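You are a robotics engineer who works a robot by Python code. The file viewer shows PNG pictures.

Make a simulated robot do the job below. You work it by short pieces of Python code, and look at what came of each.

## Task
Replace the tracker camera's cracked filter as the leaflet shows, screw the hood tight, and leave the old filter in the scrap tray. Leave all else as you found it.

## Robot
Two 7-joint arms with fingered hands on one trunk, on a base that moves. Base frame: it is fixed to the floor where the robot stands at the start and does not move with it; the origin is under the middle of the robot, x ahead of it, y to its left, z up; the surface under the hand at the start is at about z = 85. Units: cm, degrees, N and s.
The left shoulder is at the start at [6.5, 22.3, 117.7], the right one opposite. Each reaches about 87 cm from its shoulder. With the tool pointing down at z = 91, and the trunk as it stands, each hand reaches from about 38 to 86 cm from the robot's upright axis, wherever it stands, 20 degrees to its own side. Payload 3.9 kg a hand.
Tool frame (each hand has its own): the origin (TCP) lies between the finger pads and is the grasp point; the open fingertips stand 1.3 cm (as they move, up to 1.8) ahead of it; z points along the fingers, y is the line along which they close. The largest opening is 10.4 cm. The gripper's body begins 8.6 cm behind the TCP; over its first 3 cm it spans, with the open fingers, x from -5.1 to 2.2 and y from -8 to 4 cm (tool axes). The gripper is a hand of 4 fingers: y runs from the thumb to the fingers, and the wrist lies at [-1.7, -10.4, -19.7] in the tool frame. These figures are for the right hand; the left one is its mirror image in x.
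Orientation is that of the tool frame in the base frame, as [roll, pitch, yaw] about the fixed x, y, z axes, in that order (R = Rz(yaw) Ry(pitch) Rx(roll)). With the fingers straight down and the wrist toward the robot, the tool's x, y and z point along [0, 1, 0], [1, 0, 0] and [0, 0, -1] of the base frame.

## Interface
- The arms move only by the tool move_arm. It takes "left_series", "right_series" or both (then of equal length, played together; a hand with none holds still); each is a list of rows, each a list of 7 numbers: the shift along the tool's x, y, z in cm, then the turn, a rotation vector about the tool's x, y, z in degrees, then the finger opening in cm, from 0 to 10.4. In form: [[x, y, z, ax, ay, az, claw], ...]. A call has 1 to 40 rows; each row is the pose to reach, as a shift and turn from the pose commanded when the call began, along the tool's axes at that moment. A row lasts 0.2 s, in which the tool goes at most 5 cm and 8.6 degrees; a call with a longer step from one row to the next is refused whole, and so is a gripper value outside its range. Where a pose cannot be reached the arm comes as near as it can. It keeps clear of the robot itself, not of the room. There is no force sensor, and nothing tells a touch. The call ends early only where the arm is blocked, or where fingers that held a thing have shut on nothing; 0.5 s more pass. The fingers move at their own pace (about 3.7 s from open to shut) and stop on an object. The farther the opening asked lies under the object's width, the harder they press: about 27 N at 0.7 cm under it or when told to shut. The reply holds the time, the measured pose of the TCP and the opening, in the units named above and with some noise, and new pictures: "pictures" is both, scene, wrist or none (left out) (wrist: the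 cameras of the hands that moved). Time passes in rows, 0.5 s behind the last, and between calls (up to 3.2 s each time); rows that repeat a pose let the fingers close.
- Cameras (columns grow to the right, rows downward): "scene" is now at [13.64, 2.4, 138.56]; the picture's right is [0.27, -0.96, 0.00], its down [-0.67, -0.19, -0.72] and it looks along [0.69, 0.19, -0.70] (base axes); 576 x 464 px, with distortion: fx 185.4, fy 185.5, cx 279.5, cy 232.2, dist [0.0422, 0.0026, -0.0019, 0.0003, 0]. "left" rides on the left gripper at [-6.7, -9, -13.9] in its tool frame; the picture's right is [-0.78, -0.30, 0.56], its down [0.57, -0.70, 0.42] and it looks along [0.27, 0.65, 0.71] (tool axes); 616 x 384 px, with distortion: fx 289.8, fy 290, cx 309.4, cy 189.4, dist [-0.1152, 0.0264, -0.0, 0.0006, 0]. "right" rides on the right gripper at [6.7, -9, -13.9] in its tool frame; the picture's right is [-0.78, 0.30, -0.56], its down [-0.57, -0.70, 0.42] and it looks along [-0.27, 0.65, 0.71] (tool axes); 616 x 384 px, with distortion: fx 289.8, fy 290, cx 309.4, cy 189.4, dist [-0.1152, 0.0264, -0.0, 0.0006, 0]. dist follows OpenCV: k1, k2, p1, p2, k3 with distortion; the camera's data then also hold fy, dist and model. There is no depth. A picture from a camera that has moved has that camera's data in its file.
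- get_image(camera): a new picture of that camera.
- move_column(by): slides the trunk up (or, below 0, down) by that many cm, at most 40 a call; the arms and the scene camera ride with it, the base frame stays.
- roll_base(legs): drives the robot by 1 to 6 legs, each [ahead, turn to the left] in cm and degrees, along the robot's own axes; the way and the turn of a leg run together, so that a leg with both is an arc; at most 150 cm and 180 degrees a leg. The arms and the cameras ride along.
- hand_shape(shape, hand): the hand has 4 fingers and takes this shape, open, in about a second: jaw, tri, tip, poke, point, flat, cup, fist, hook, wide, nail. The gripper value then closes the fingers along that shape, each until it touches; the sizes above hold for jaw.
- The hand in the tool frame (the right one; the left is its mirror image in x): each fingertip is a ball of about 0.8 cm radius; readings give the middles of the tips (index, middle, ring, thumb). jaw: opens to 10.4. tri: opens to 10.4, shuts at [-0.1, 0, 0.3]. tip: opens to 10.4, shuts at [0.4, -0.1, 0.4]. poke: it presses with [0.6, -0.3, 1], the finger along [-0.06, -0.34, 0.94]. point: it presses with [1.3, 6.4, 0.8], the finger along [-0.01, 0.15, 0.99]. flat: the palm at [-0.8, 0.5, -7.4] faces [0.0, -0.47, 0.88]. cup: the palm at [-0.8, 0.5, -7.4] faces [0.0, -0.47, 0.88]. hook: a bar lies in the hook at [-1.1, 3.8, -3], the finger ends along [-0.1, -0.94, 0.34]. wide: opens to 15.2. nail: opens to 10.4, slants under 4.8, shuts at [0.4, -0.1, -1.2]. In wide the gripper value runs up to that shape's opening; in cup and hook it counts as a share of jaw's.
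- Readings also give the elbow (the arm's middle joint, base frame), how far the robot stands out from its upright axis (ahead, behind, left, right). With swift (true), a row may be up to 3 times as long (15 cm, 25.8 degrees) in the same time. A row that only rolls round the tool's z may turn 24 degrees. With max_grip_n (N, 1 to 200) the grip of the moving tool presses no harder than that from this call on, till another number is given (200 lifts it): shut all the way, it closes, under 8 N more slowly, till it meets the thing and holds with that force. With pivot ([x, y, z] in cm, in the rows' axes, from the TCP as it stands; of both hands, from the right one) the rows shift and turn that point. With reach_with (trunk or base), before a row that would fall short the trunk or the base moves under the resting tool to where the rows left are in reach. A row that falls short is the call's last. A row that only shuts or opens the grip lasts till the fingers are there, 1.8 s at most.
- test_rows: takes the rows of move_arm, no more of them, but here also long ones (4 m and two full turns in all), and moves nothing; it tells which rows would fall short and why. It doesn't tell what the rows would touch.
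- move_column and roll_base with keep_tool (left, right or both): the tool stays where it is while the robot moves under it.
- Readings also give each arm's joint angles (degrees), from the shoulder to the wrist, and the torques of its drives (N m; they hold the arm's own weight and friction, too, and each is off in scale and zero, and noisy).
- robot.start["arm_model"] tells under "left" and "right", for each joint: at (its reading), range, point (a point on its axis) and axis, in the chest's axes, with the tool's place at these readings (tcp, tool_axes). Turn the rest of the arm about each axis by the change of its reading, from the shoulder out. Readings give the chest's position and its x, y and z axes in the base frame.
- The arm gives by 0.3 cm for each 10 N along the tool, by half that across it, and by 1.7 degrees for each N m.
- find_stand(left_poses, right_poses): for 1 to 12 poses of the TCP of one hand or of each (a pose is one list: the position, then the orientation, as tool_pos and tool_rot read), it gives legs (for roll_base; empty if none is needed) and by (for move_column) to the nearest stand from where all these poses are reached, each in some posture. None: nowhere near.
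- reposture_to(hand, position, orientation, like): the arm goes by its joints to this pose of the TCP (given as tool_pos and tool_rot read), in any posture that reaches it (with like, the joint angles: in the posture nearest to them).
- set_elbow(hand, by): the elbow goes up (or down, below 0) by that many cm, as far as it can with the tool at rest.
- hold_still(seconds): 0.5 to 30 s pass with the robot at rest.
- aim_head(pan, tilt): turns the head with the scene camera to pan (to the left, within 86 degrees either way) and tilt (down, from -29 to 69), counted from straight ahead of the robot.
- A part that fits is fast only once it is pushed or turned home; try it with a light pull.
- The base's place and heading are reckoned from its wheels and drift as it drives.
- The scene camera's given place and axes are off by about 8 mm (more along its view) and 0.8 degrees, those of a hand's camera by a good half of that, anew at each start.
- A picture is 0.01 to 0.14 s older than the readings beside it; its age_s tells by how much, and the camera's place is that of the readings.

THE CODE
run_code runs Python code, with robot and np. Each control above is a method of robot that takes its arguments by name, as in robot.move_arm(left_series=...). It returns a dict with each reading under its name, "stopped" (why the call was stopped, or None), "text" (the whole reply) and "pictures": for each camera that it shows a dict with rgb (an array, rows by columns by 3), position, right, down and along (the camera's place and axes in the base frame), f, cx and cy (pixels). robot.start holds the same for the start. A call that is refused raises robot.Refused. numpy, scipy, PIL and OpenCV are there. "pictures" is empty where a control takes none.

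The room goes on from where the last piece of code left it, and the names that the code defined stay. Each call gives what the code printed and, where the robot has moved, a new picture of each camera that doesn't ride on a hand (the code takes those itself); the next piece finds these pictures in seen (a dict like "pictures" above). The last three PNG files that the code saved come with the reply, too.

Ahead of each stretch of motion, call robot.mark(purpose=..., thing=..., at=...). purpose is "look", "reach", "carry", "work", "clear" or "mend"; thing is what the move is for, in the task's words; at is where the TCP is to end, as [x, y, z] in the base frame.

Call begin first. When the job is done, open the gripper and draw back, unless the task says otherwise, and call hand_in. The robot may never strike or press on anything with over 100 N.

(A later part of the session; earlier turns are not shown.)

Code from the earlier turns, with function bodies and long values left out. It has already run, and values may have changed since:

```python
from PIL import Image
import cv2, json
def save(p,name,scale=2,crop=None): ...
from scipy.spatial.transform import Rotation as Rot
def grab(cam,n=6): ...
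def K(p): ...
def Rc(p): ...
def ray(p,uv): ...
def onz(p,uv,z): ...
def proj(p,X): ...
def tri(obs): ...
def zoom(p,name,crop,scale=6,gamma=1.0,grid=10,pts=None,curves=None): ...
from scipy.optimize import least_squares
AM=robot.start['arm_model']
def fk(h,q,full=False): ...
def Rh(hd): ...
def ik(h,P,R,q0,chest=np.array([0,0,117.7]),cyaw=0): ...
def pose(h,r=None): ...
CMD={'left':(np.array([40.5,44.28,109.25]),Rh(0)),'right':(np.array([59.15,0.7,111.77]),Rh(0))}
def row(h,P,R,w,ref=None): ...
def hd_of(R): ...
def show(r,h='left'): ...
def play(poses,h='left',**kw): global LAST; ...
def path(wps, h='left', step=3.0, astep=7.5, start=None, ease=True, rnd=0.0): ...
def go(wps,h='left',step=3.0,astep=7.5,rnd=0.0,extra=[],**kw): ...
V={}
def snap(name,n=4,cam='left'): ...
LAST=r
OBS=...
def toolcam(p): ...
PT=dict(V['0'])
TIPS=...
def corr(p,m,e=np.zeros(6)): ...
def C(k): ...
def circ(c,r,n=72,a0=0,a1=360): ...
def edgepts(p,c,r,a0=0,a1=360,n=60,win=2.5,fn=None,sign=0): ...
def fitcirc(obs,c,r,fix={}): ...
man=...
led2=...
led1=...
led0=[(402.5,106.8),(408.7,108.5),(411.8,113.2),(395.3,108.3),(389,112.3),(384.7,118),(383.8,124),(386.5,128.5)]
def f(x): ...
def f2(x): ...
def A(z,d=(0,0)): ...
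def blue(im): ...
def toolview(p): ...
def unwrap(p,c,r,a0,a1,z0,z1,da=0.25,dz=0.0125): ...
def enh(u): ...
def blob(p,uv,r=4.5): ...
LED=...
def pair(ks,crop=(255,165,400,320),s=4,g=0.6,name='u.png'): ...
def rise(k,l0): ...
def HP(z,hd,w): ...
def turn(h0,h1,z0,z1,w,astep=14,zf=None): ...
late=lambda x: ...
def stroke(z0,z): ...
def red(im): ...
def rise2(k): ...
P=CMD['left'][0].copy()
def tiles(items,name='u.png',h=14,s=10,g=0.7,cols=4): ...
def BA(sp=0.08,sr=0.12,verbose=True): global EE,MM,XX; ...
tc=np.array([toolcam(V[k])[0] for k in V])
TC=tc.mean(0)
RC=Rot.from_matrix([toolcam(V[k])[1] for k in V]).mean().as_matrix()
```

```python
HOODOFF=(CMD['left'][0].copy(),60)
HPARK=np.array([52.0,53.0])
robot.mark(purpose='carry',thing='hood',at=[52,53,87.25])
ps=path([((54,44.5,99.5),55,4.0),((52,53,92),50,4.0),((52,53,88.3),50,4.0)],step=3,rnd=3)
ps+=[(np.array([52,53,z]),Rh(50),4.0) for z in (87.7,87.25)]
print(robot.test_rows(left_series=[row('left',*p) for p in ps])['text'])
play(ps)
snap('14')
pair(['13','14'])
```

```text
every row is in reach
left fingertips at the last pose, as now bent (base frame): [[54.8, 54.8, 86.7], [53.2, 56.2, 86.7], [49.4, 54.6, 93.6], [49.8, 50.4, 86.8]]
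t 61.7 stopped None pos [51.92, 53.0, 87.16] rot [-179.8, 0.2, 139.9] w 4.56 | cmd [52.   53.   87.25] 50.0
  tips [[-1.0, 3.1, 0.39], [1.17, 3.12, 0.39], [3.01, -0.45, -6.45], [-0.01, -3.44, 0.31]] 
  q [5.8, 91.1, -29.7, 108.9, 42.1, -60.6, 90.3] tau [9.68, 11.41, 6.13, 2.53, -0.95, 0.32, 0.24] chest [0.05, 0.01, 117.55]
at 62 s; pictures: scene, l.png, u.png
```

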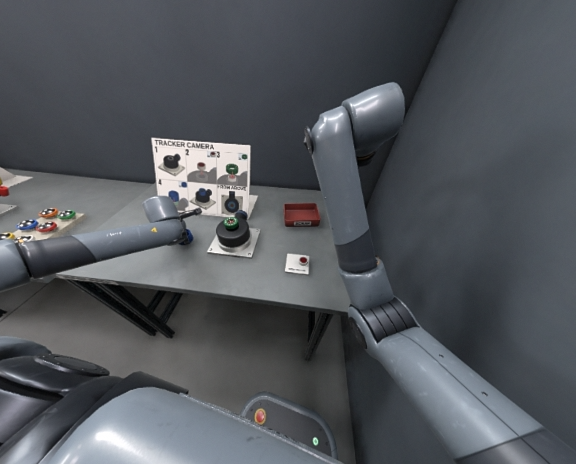

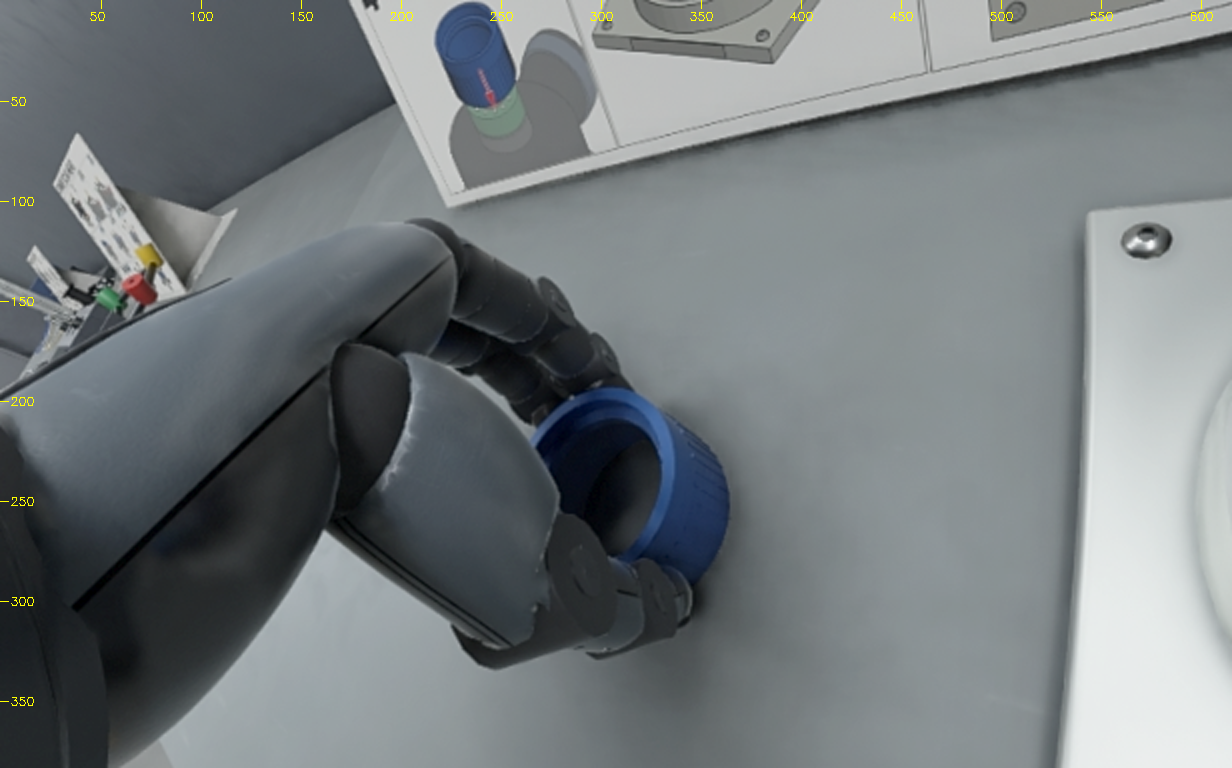

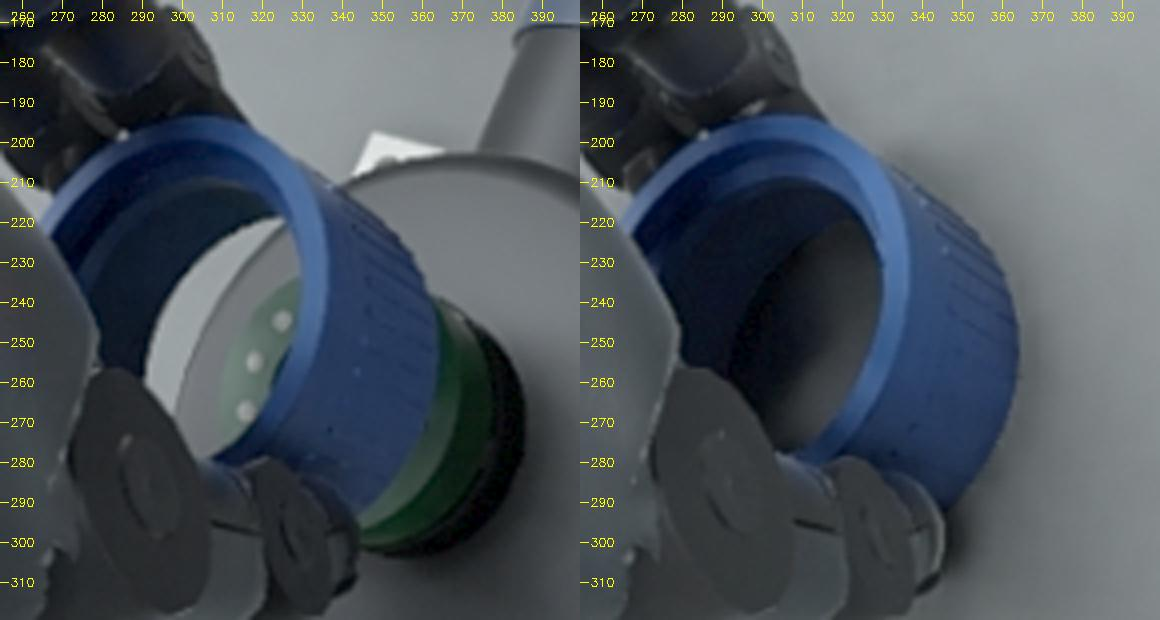

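```python
robot.mark(purpose='clear',thing='hood',at=[52,53,92])
play([(np.array([52,53,87.2]),Rh(50),4.0),(np.array([52,53,87.2]),Rh(50),6.8)])
snap('15')
pair(['14','15'])
AX=np.array([56.53,33.78])
robot.mark(purpose='reach',thing='LED ring',at=list(A(95.6)))
go([((52,53,94),50,6.8),((53.5,46,100.5),25,6.8),(A(99.8),-15,6.8)],step=3.5,rnd=3)
snap('16')
zoom(V['16'],'l1.png',(280,200,420,330),8,0.5)
```

```text
t 63.1 stopped None pos [51.94, 53.01, 87.15] rot [-179.8, 0.2, 139.9] w 6.86 | cmd [52.  53.  87.2] 50.0
  tips [[-1.13, 4.09, 0.39], [1.15, 4.22, 0.42], [2.99, -0.74, -5.55], [0.0, -4.32, 0.32]] 
  q [5.8, 91.0, -29.8, 108.8, 42.1, -60.6, 90.3] tau [9.68, 11.16, 5.75, 2.2, -0.92, 0.34, 0.24] chest [0.05, 0.01, 117.55]
t 66.0 stopped None pos [56.53, 33.88, 99.87] rot [-179.9, -0.2, 74.6] w 6.81 | cmd [56.53 33.78 99.8 ] -15.0
  tips [[-1.13, 4.09, 0.39], [1.15, 4.22, 0.42], [2.95, -0.68, -5.42], [0.0, -4.32, 0.32]] 
  q [21.9, 89.7, -21.1, 119.1, 75.8, -55.2, 24.9] tau [11.31, 9.34, 6.28, 2.0, -0.86, 0.92, 0.28] chest [0.05, 0.01, 117.55]
at 66 s; pictures: scene, u.png, l.png, l1.png
```

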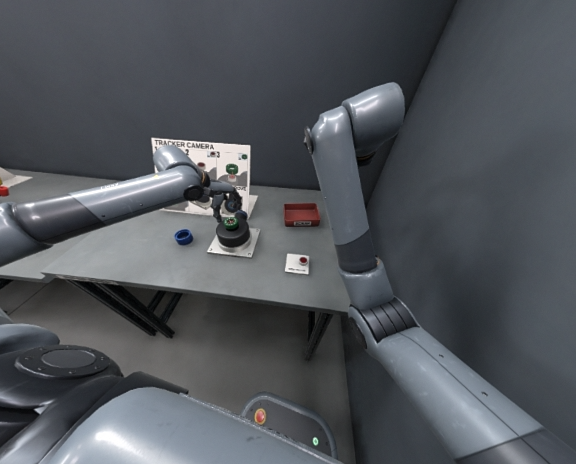

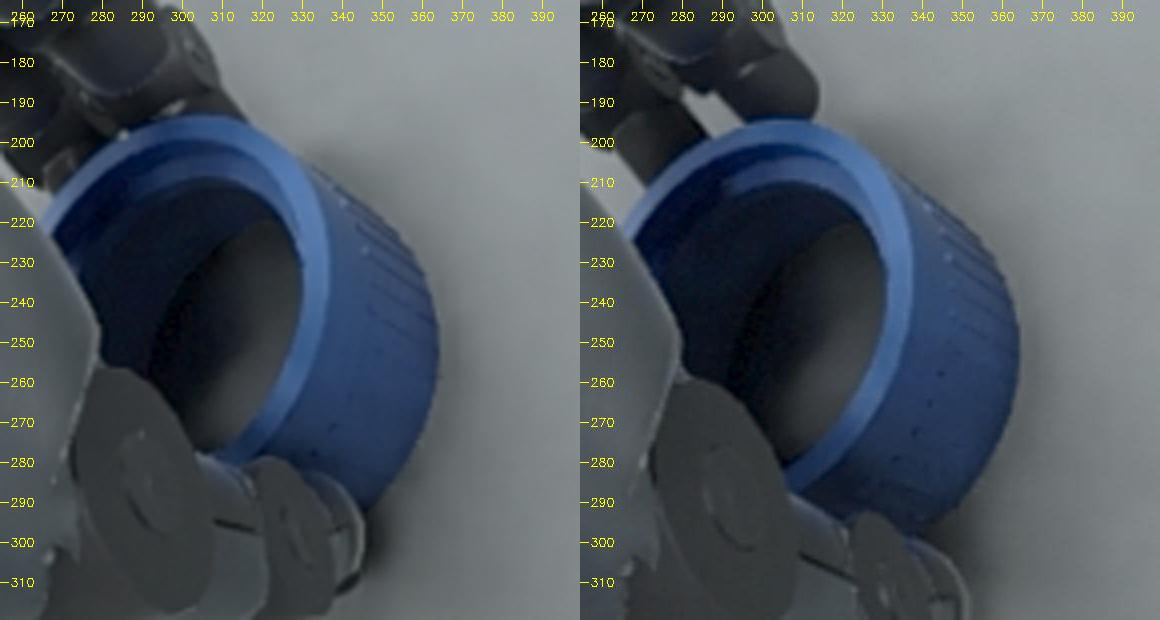

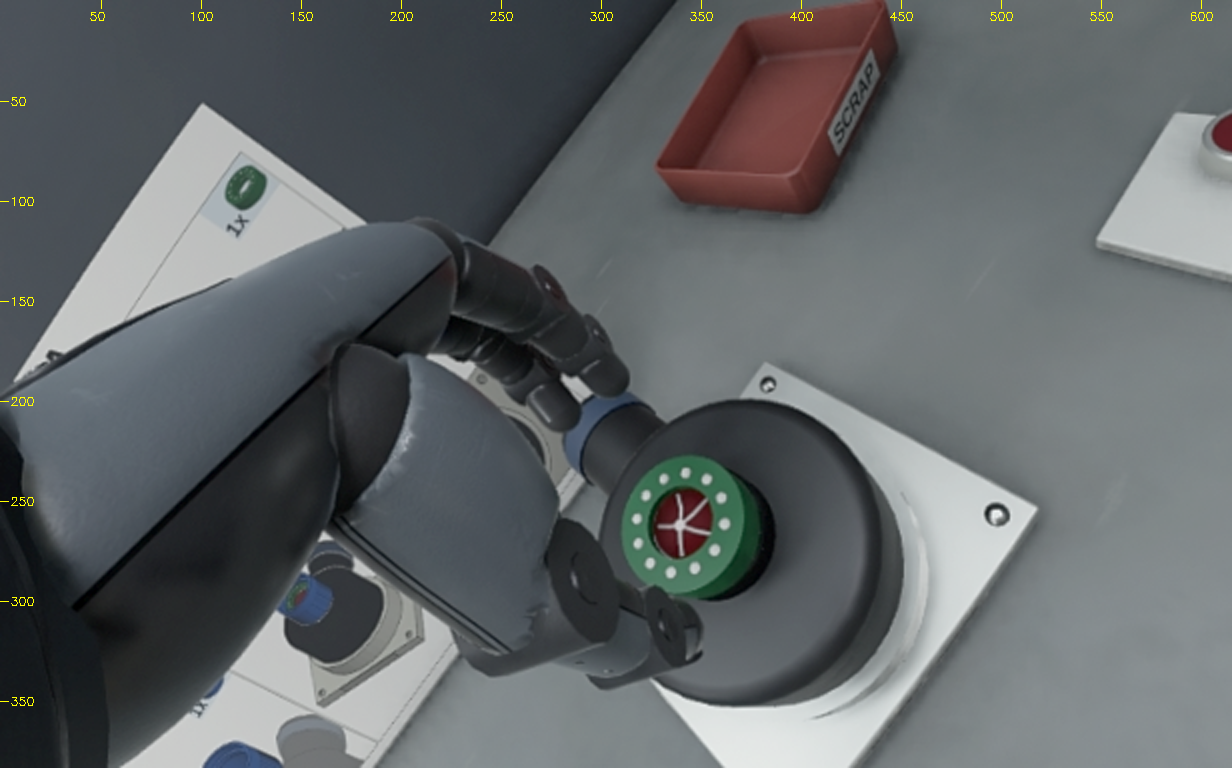

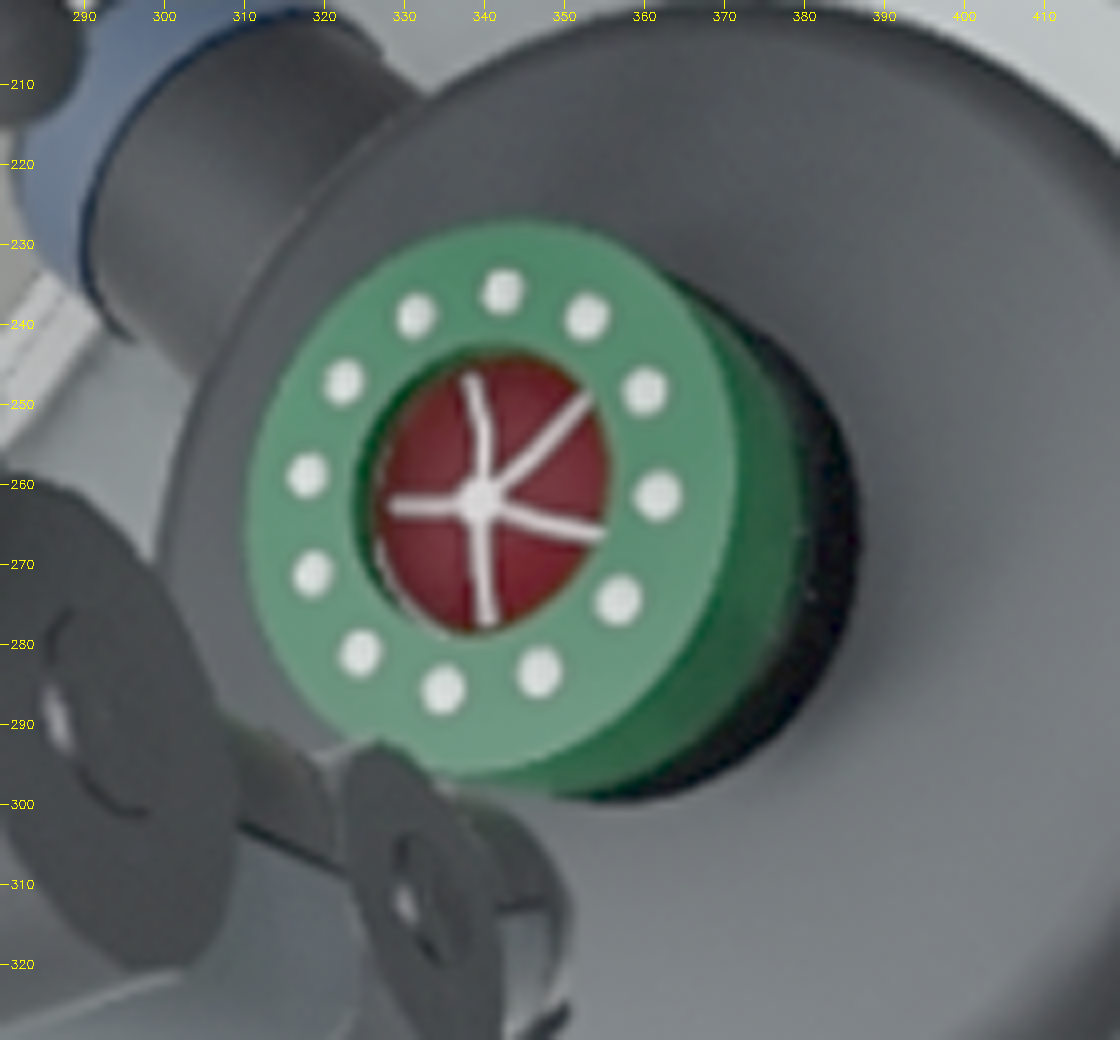

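```python
tiles([('16',(518,254)),('16',(498,257)),('16',(383,181)),('16',(384,192)),('16',(548,120)),('16',(586,57)),('14',(544,106)),('14',(573,120))])
def green(im): return im[...,1]-0.5*(im[...,0]+im[...,2])
def lum(im): return im.mean(2)
print(LAST['left_elbow'])
```

```text
[13.68, 50.73, 118.27]
at 66 s; pictures: u.png
```

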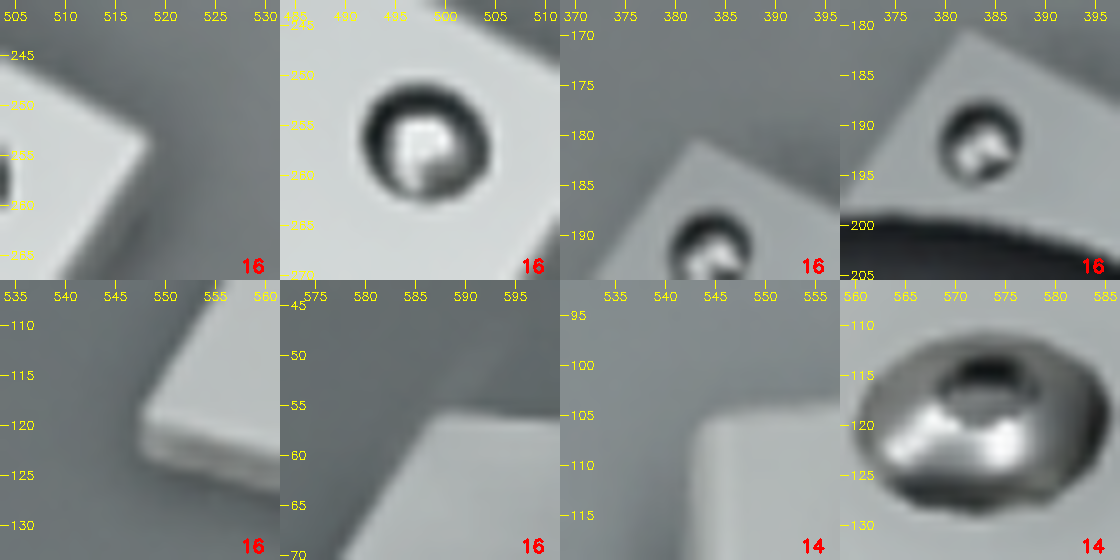

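```python
for n,uv in {'cNR':(519,253.3),'sNR':(498.1,256.7),'cFR':(382,180),'sFR':(383.5,191.9),'cardFL':(547.3,119),'cardFR':(586.7,55.4),'crack':(339.6,262)}.items(): OBS[n]['16']=uv
OBS['cFL']['14']=(543.8,105)
BA()
p=C('16')
def refit(p,c,r,a0,a1,fn,sign,fix={},win=(4,2),n=50):
    x=np.r_[c,r]
    for w in win:
        e=edgepts(p,x[:3],x[3],a0,a1,n,w,fn,sign);x,er=fitcirc([(p,e)],x[:3],x[3],fix=fix)
    return x,er,e
led16=[blob(p,uv) for uv in [(342.3,236),(352.8,239),(360.2,248.3),(361.7,261.5),(357,274.5),(346.8,283.5),(334.8,285.8),(324.5,281),(318.5,271.3),(317.8,258.8),(322.5,247.2),(331.5,238.8)]]
l,er=fitcirc([(p,led16)],A(95.9),1.75,fix={3:1.75});print('led',l,er)
x,er,e=refit(p,A(95.8),2.45,-160,150,green,-1);print('top?',x,er)
top=[(310.2,265),(345,226.7),(371.7,258),(365,281),(350,293.7),(322,234.8),(316,287),(364,234.5)]
x,er=fitcirc([(p,top)],A(95.8),2.45,fix={0:l[0],1:l[1]});print('top',x,er)
b,er=fitcirc([(p,[(380,263),(375,281),(364,294),(376,247)])],A(94.5),2.45,fix={0:l[0],1:l[1],3:x[3]});print('bottom',b,er)
b2,er=fitcirc([(p,[(387,267),(381.5,286),(370,296.3),(358,300),(383,250)]),(C('13'),[(386,271),(380,290),(367,301.5),(381,252)])],A(93.5),2.45);print('boss foot',b2,er)
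zoom(V['16'],'l1.png',(280,200,420,330),8,0.5,curves=[proj(p,circ(y[:3],y[3])) for y in (x,b,b2)])
print('tray',tri([(p,(327.5,83)),(C('0'),(402.5,26))]),tri([(p,(396,87.5)),(C('0'),(454,34)),(C('1'),(312,130))]),tri([(p,(372,10)),(C('1'),(273,93))]),tri([(p,(440,-2)),(C('1'),(317,71.5))]))
print('floor',tri([(p,(379,29)),(C('1'),(283,104))]))
```

```text
cost 50.852038930404895 dof 97 m [-0.02  0.18  0.51 -0.05  0.26  0.2 ] sd [0.07 0.07 0.09 0.16 0.14 0.18]
  sNL [49.25 40.08 86.42] [0.05 0.05 0.13]
  sNR [51.29 25.66 86.42] [0.06 0.06 0.13]
  cNL [48.   41.07 86.22] [0.05 0.06 0.12]
  cNR [50.34 24.4  86.22] [0.06 0.06 0.12]
  crack [56.61 33.94 95.42] [0.04 0.04 0.09]
  cardFL [55.92 12.48 85.82] [0.11 0.12 0.17]
  cardFR [57.04  4.61 85.83] [0.14 0.16 0.17]
  cardNL [48.11 11.51 85.82] [0.11 0.14 0.17]
  cardNR [49.2   3.48 85.82] [0.14 0.18 0.17]
  newf [53.48  6.12 87.3 ] [0.14 0.22 0.2 ]
  cFR [65.06 26.49 86.23] [0.07 0.07 0.12]
  cFL [62.72 43.17 86.23] [0.07 0.06 0.12]
  sFR [63.76 27.39 86.41] [0.07 0.06 0.13]
  tabNR [ 40.78 -10.68  85.09] [0.26 0.76 0.39]
  scuff [48.75 22.05 85.09] [0.12 0.28 0.39]
 view 0 [-0.02 -0.01  0.04 -0.   -0.   -0.03]
 view 1 [ 0.04  0.06  0.04 -0.06  0.03 -0.02]
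 view 12 [-0.01  0.05 -0.01 -0.04 -0.    0.01]
 view 13 [0.02 0.   0.   0.05 0.04 0.05]
 view 14 [-0.03  0.06  0.04 -0.04 -0.03  0.02]
 view 16 [ 0.03 -0.1   0.04  0.1  -0.03  0.11]
 view 2 [-0.05 -0.01 -0.07 -0.01 -0.04 -0.06]
 view 3 [ 0.02  0.02  0.02 -0.06  0.01 -0.08]
 view 4 [-0.06 -0.02 -0.07  0.01  0.01  0.01]
led [56.5  33.85 95.83  1.75] 0.004
top? [ 46.3   29.88 113.25   0.  ] 0.0
top [56.5  33.85 95.86  2.46] 0.016
bottom [56.5  33.85 94.5   2.46] 0.001
boss foot [56.54 33.75 93.18  2.43] 0.012
tray (array([81.89, 20.12, 88.41]), [0.06, 0.06]) (array([70.59, 16.99, 88.71]), [0.03, 0.06, 0.03]) (array([89.28,  4.25, 86.51]), [0.04, 0.04]) (array([75.85,  2.42, 88.32]), [0.12, 0.12])
floor (array([87.13,  5.94, 84.28]), [0.09, 0.09])
at 66 s; pictures: l1.png
```

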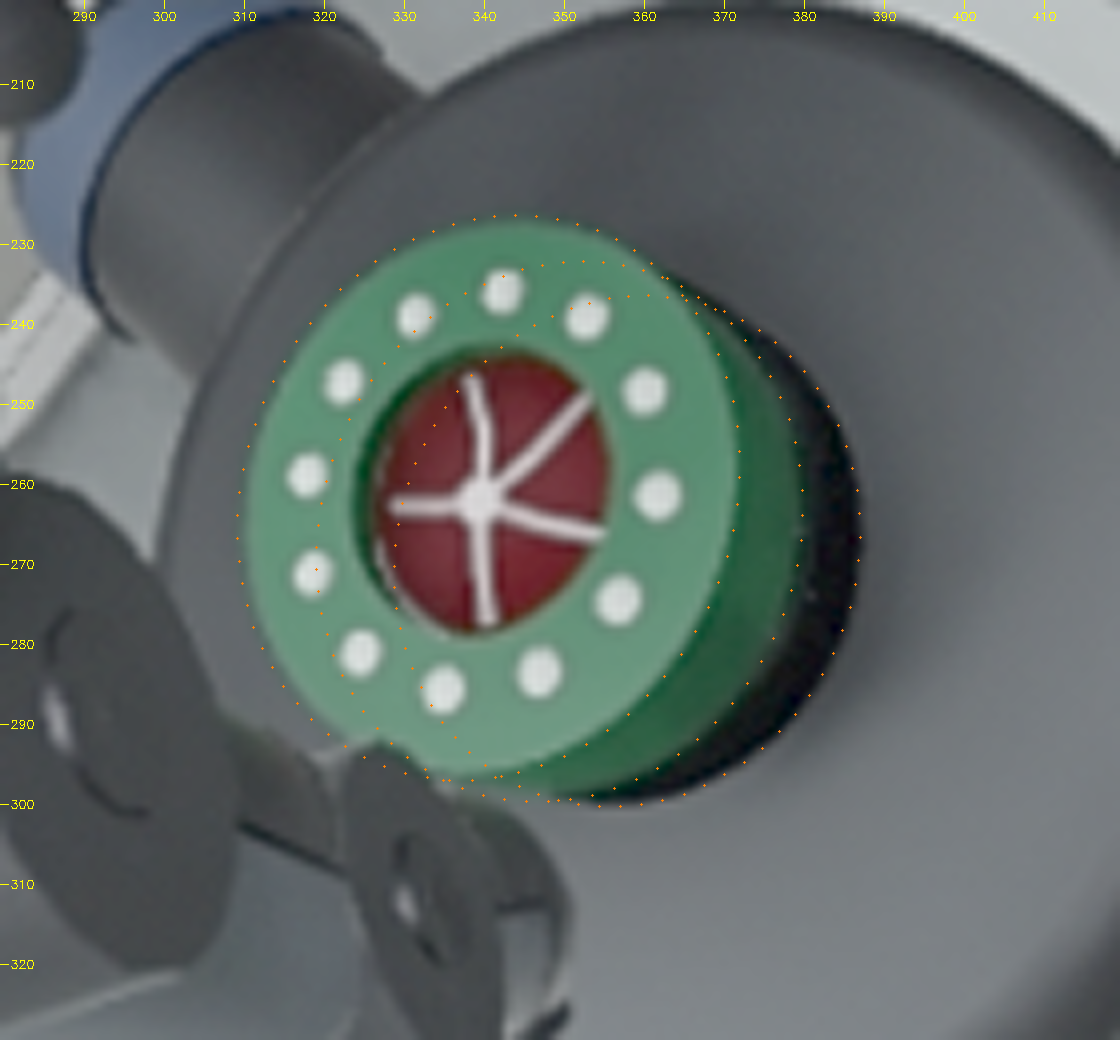

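```python
robot.mark(purpose='reach',thing='LED ring',at=[56.5,33.78,95.7])
go([((56.5,33.78,95.7),-15,6.0)],step=1.5,extra=[3.3,3.3],max_grip_n=12)
snap('17')
zoom(V['17'],'l1.png',(250,180,390,320),8,0.5)
```

```text
t 68.7 stopped None pos [56.48, 33.87, 95.51] rot [-179.9, -0.1, 74.9] w 3.96 | cmd [56.5  33.78 95.7 ] -15.0
  tips [[-0.87, 2.83, 0.42], [1.04, 2.8, 0.39], [2.99, -0.69, -6.2], [0.0, -2.89, 0.28]] 
  q [19.2, 86.7, -24.3, 118.5, 69.7, -51.7, 26.1] tau [11.45, 9.05, 6.15, 2.38, -0.83, 0.7, 0.19] chest [0.06, -0.0, 117.55]
at 69 s; pictures: scene, l.png, l1.png
```

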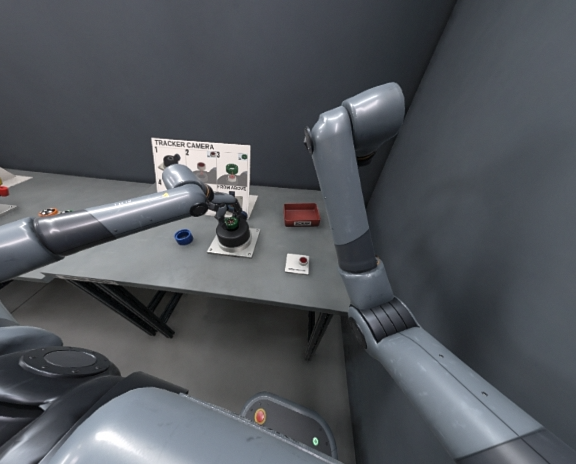

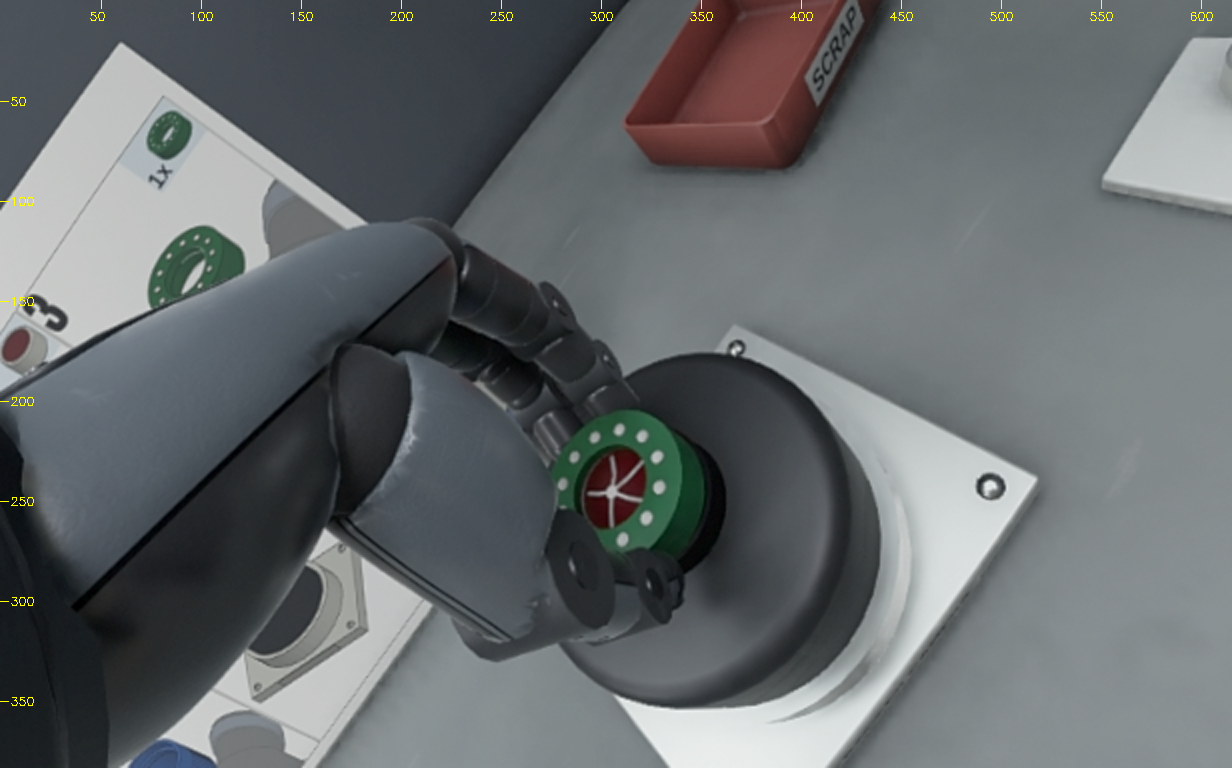

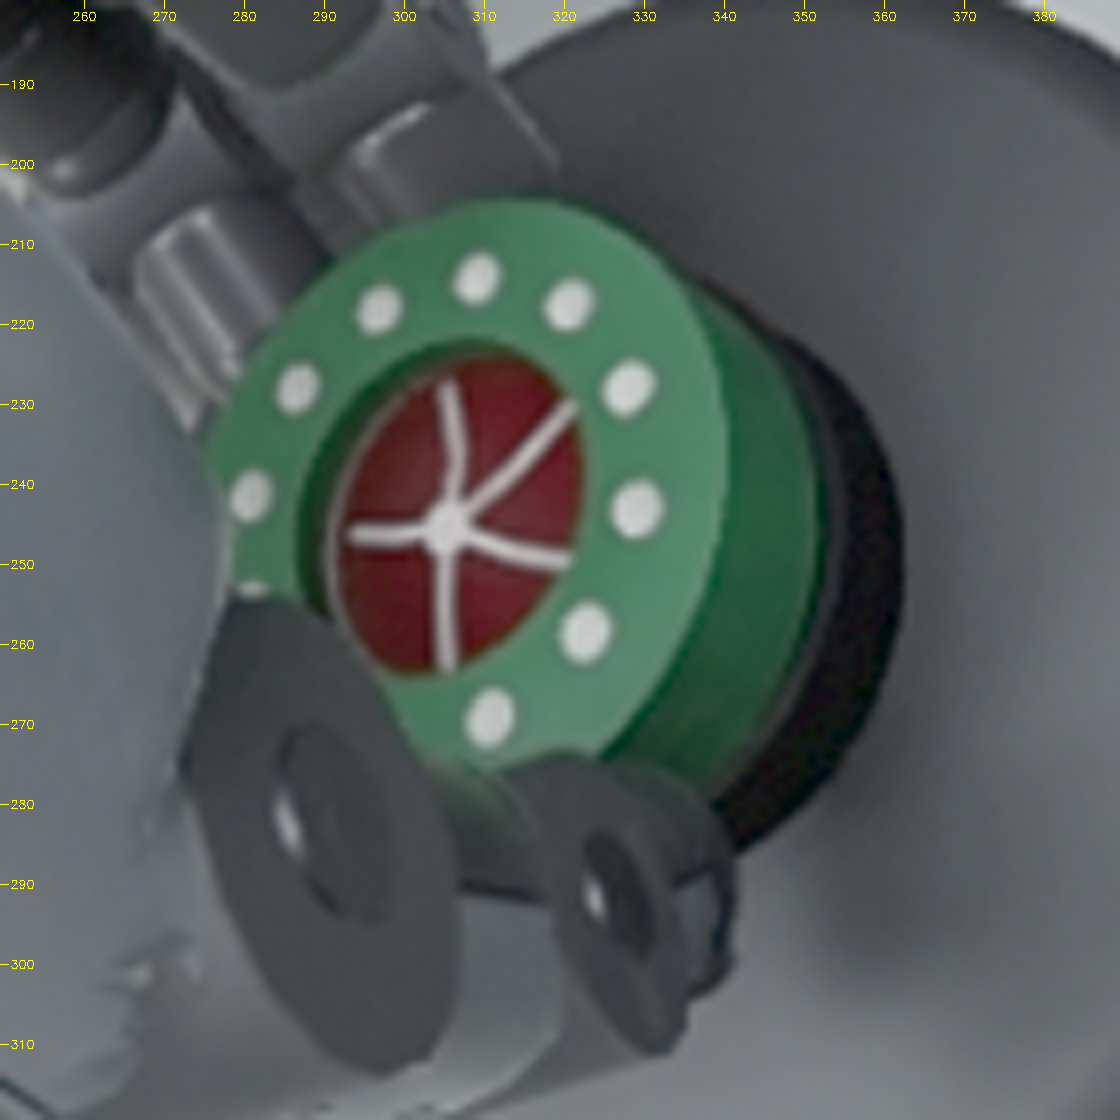

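```python
RPARK=np.array([60.0,18.0])
robot.mark(purpose='carry',thing='LED ring',at=[60,18,86.3])
play([(np.array([56.48,33.70,z]),Rh(-15),3.3) for z in (95.95,96.5,97.2,98.0,98.7)])
snap('18')
zoom(V['18'],'l1.png',(250,180,400,320),8,0.5)
led17=[(280.8,241.3),(286.7,228),(296.8,218),(309,214.2),(320.5,217.5),(328,227.8),(329.2,243),(322.7,258.5),(310.7,269.2)]
for k in ['17','18']:
    p=toolview(V[k]);print(k,fitcirc([(p,[blob(p,uv) for uv in led17])],[0,0,0.2],1.75,fix={3:1.75}))
```

```text
t 70.1 stopped None pos [56.61, 33.67, 98.49] rot [-179.9, -0.1, 74.9] w 3.97 | cmd [56.48 33.7  98.7 ] -15.0
  tips [[-0.87, 2.83, 0.42], [1.04, 2.8, 0.39], [3.04, -0.51, -6.39], [0.0, -2.89, 0.28]] 
  q [21.1, 88.6, -21.8, 119.1, 73.7, -54.5, 25.6] tau [11.73, 9.31, 6.22, 2.37, -0.73, 0.8, 0.21] chest [0.06, -0.0, 117.55]
17 (array([0.02, 0.03, 0.34, 1.75]), 0.007)
18 (array([0.02, 0.04, 0.34, 1.75]), 0.01)
at 70 s; pictures: scene, l.png, l1.png
```

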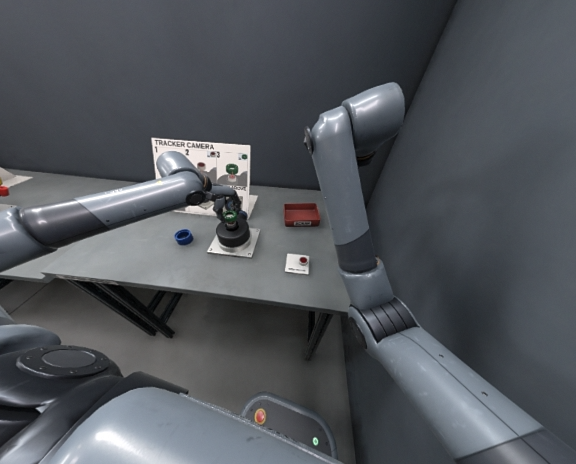

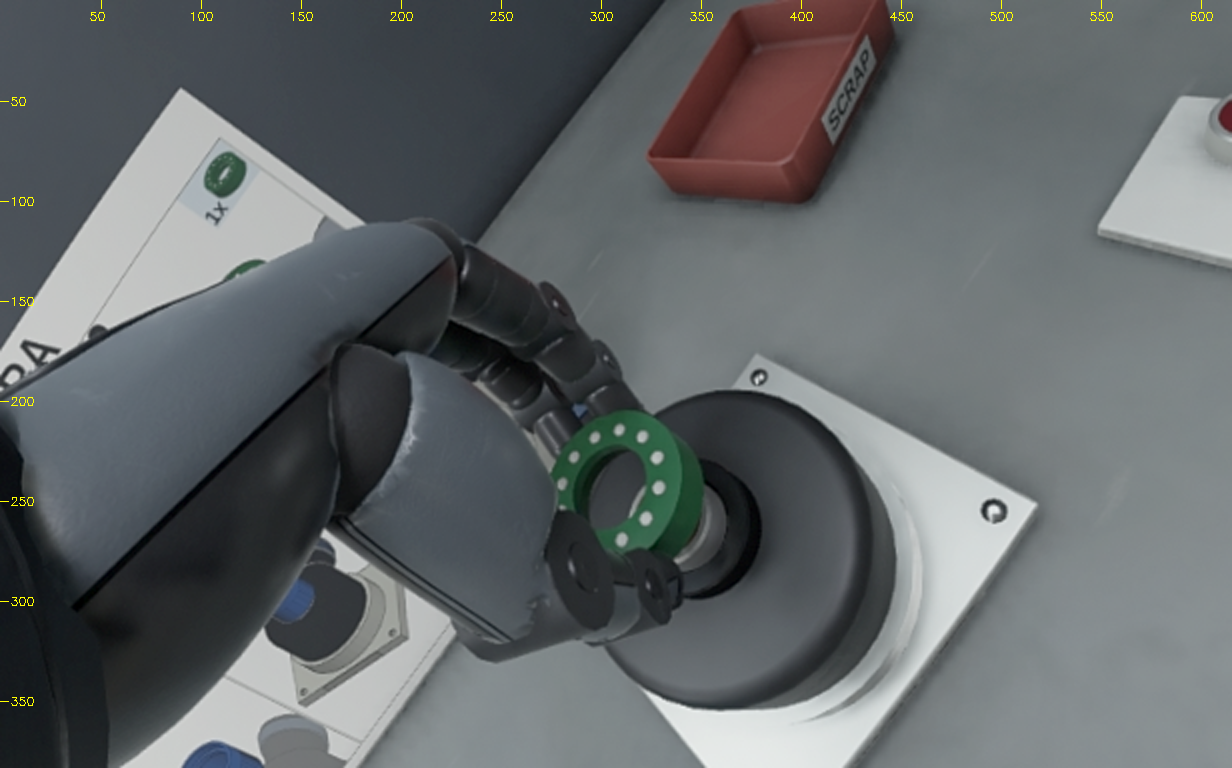

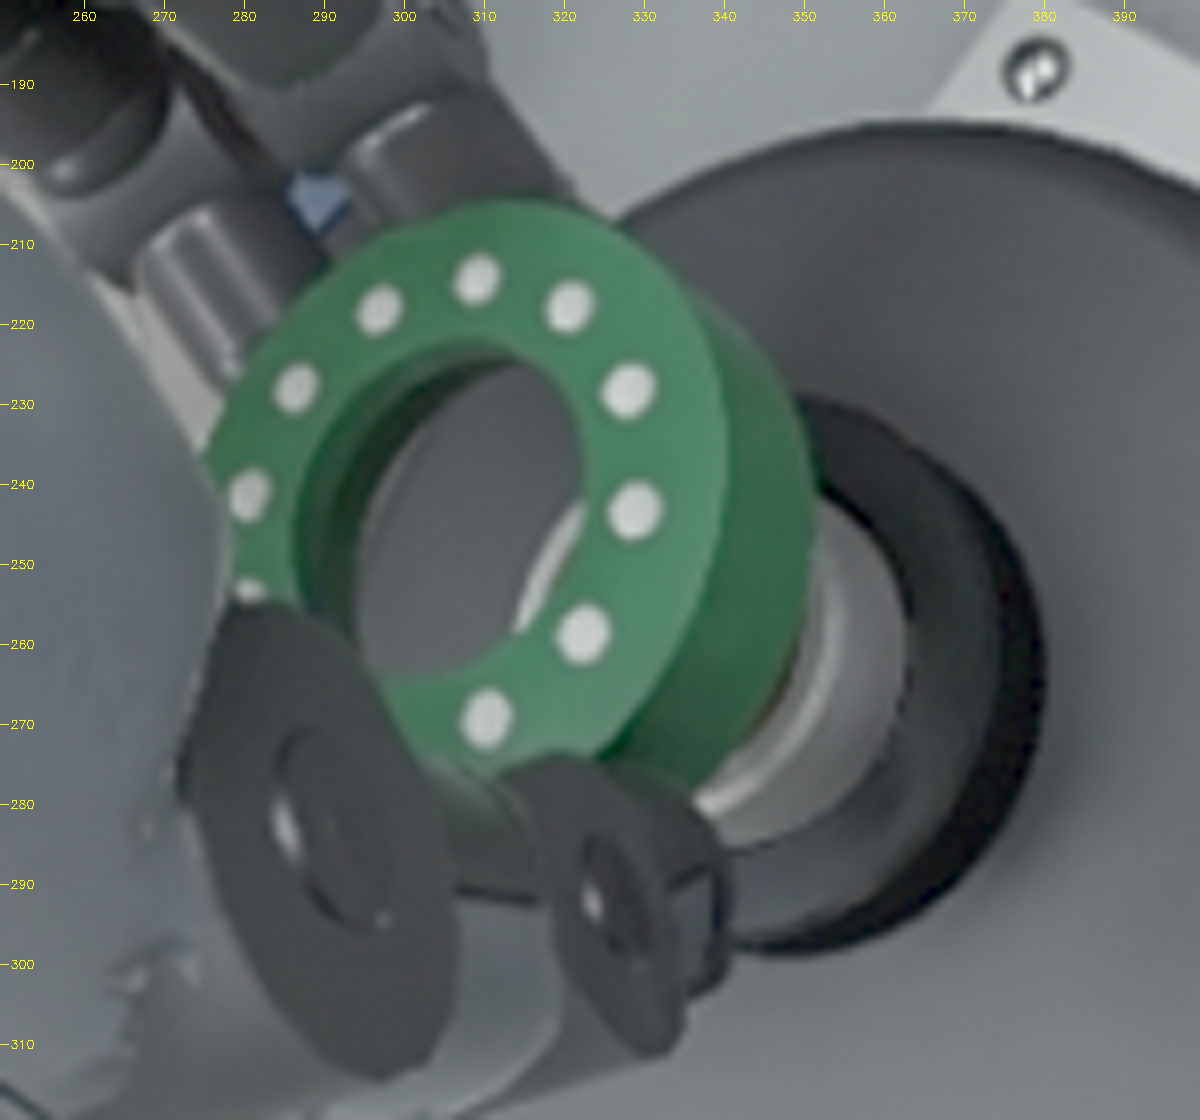

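```python
S2=grab('scene',4)
zoom(S2,'s.png',(280,0,576,464),2.5,0.55,grid=20)
print([onz(S2,uv,0) for uv in [(352,440),(348,380),(345,330)]])
for P,hd in [((48,-16,112),0),((46,-18,110),15)]:
    print(robot.test_rows(right_series=[row('right',P,Rh(hd),10.4)])['text'])
    q,e=ik('right',P,Rh(hd),np.array(AM['right']['at']));print(q,e,[x+[0,0,117.7] for x in fk('right',q,True)[2]][3:])
```

```text
[array([ 20.71, -32.13,   0.  ]), array([ 43.05, -30.65,   0.  ]), array([ 69.91, -28.83,   0.  ])]
right hand would fall short: row 1 (row 1: the arm would meet the robot's body; short by 19.3 cm and 0.0 degrees; another posture of the arm reaches the last pose; with reach_with the robot looks for a place from which the rows are in reach)
right fingertips at the last pose, as now bent (base frame): [[53.9, -14.8, 111.7], [54.0, -17.1, 111.6], [54.0, -19.5, 112.0], [42.0, -16.0, 111.9]]
[  33.61  -22.     -6.59  130.57  -34.1  -114.     -5.78] 4.3145753725890845 [array([22.87, -9.49, 96.47]), array([ 28.85,  -8.78, 106.04]), array([ 35.61, -16.46, 127.73]), array([ 39.62, -16.73, 123.98])]
right hand would fall short: row 1 (row 1: the arm would meet the robot's body; short by 22.0 cm and 14.0 degrees; another posture of the arm reaches the last pose; with reach_with the robot looks for a place from which the rows are in reach)
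right fingertips at the last pose, as now bent (base frame): [[51.4, -15.3, 109.7], [52.1, -17.5, 109.6], [52.7, -19.8, 110.0], [40.2, -19.5, 109.9]]
[  26.55  -22.     -5.14  138.6   -24.02 -114.    -18.49] 5.175038939807051 [array([ 20.5 , -10.09,  94.72]), array([ 26.53, -10.56, 104.28]), array([ 33.6 , -20.32, 125.01]), array([ 37.67, -19.84, 121.33])]
at 70 s; pictures: scene, s.png
```

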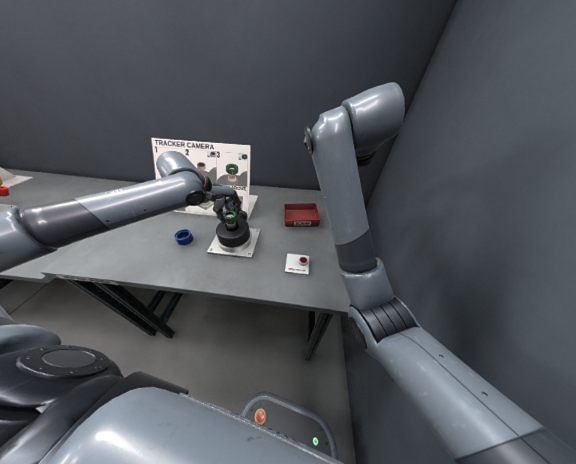

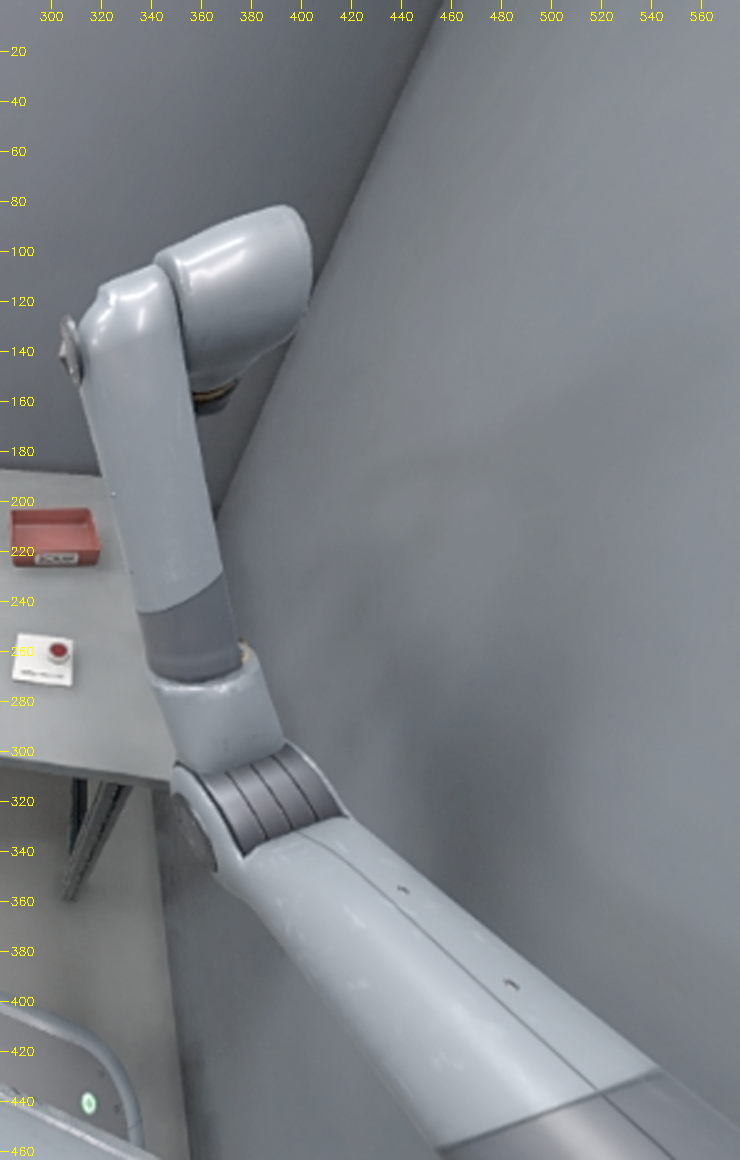

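```python
for P,hd in [((63,-10,113),0),((61,-10,112),0),((64,-11,115),0)]:
    ps=path([(P,hd,10.4)],'right',step=2)
    print(robot.test_rows(right_series=[row('right',*p) for p in ps])['text'])
    q=np.array(AM['right']['at'])
    for p in ps: q,e=ik('right',p[0],p[1],q)
    print(q,e,[x+[0,0,117.7] for x in fk('right',q,True)[2]][3:])
```

```text
every row is in reach
right fingertips at the last pose, as now bent (base frame): [[68.9, -8.8, 112.6], [69.0, -11.1, 112.5], [69.0, -13.5, 112.9], [57.0, -10.0, 112.9]]
[  58.11   -6.22   -0.05   94.12   -9.18 -113.35   14.76] 5.340203340814991e-06 [array([ 32.83, -14.45, 104.26]), array([ 40.39, -11.15, 112.  ]), array([ 52.55, -11.69, 132.66]), array([ 55.86, -11.68, 128.26])]
every row is in reach
right fingertips at the last pose, as now bent (base frame): [[66.9, -8.8, 111.6], [67.0, -11.1, 111.5], [67.0, -13.5, 111.9], [55.0, -10.0, 111.9]]
[  55.24  -11.85    1.85   98.29  -16.15 -114.     10.41] 1.006237479788605e-05 [array([ 31.17, -12.28, 102.98]), array([ 38.7 ,  -9.45, 110.93]), array([ 50.55, -11.69, 131.66]), array([ 53.86, -11.68, 127.26])]
every row is in reach
right fingertips at the last pose, as now bent (base frame): [[69.9, -9.8, 114.6], [70.0, -12.1, 114.5], [70.0, -14.5, 114.9], [58.0, -11.0, 114.9]]
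[  62.28   -5.35    3.14   90.73   -9.04 -113.57   13.05] 6.246817849907838e-06 [array([ 33.88, -14.45, 106.15]), array([ 41.49, -11.48, 113.97]), array([ 53.55, -12.69, 134.66]), array([ 56.86, -12.68, 130.26])]
at 70 s; pictures: scene
```

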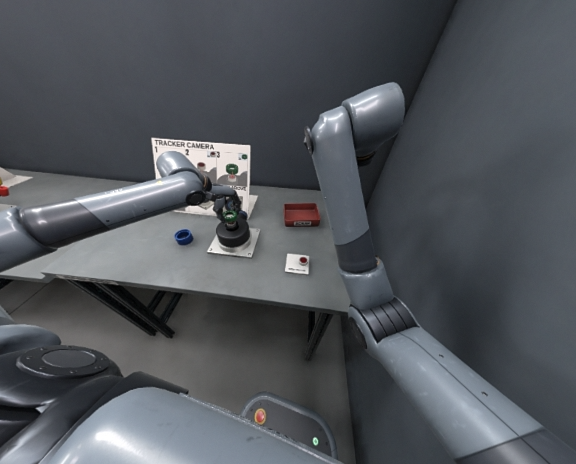

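```python
robot.mark(purpose='carry',thing='LED ring',at=[60,18,86.35])
pl=path([((58.5,24.5,98.2),-15,3.3),((60,18,91.5),-15,3.3),((60,18,87.3),-15,3.3)],step=3,rnd=3)+[(np.array([60,18,z]),Rh(-15),3.3) for z in (86.7,86.35)]
n=len(pl);P0=CMD['right'][0];P1=np.array([64,-9,115.])
pr=[(P0+(P1-P0)*(0.5-0.5*np.cos(np.pi*(i+1)/n)),Rh(0),10.4) for i in range(n)]
r=play(pl,right_series=[row('right',*p) for p in pr]);CMD['right']=(P1,Rh(0));show(r,'right');print(r['right_elbow'],r['stands out'])
snap('19')
pair(['18','19'])
```

```text
t 72.8 stopped None pos [60.02, 17.94, 86.27] rot [179.9, -0.1, 74.8] w 3.97 | cmd [60.   18.   86.35] -15.0
  tips [[-0.87, 2.83, 0.42], [1.04, 2.8, 0.39], [3.04, -0.51, -6.39], [0.0, -2.89, 0.28]] 
  q [33.7, 57.6, -47.3, 111.3, 38.4, -60.1, 43.6] tau [12.59, 6.18, 4.95, 7.27, -0.66, 0.58, 0.24] chest [0.02, -0.01, 117.59]
t 72.8 stopped None pos [63.98, -8.94, 114.98] rot [-180.0, 0.1, 89.9] w 10.36 | cmd [ 64.  -9. 115.] -0.0
  tips [[1.09, 5.88, 0.25], [-1.09, 6.04, 0.34], [-3.47, 6.01, -0.02], [-0.05, -6.0, 0.14]] 
  q [61.6, 11.1, -13.4, 93.8, 14.2, -113.8, 31.5] tau [24.99, 1.19, 2.43, 6.87, -0.64, 0.58, 0.2] chest [0.02, -0.01, 117.59]
[35.64, -21.57, 106.99] [71.8, 23.5, 51.5, 29.1]
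at 73 s; pictures: scene, l.png, u.png
```

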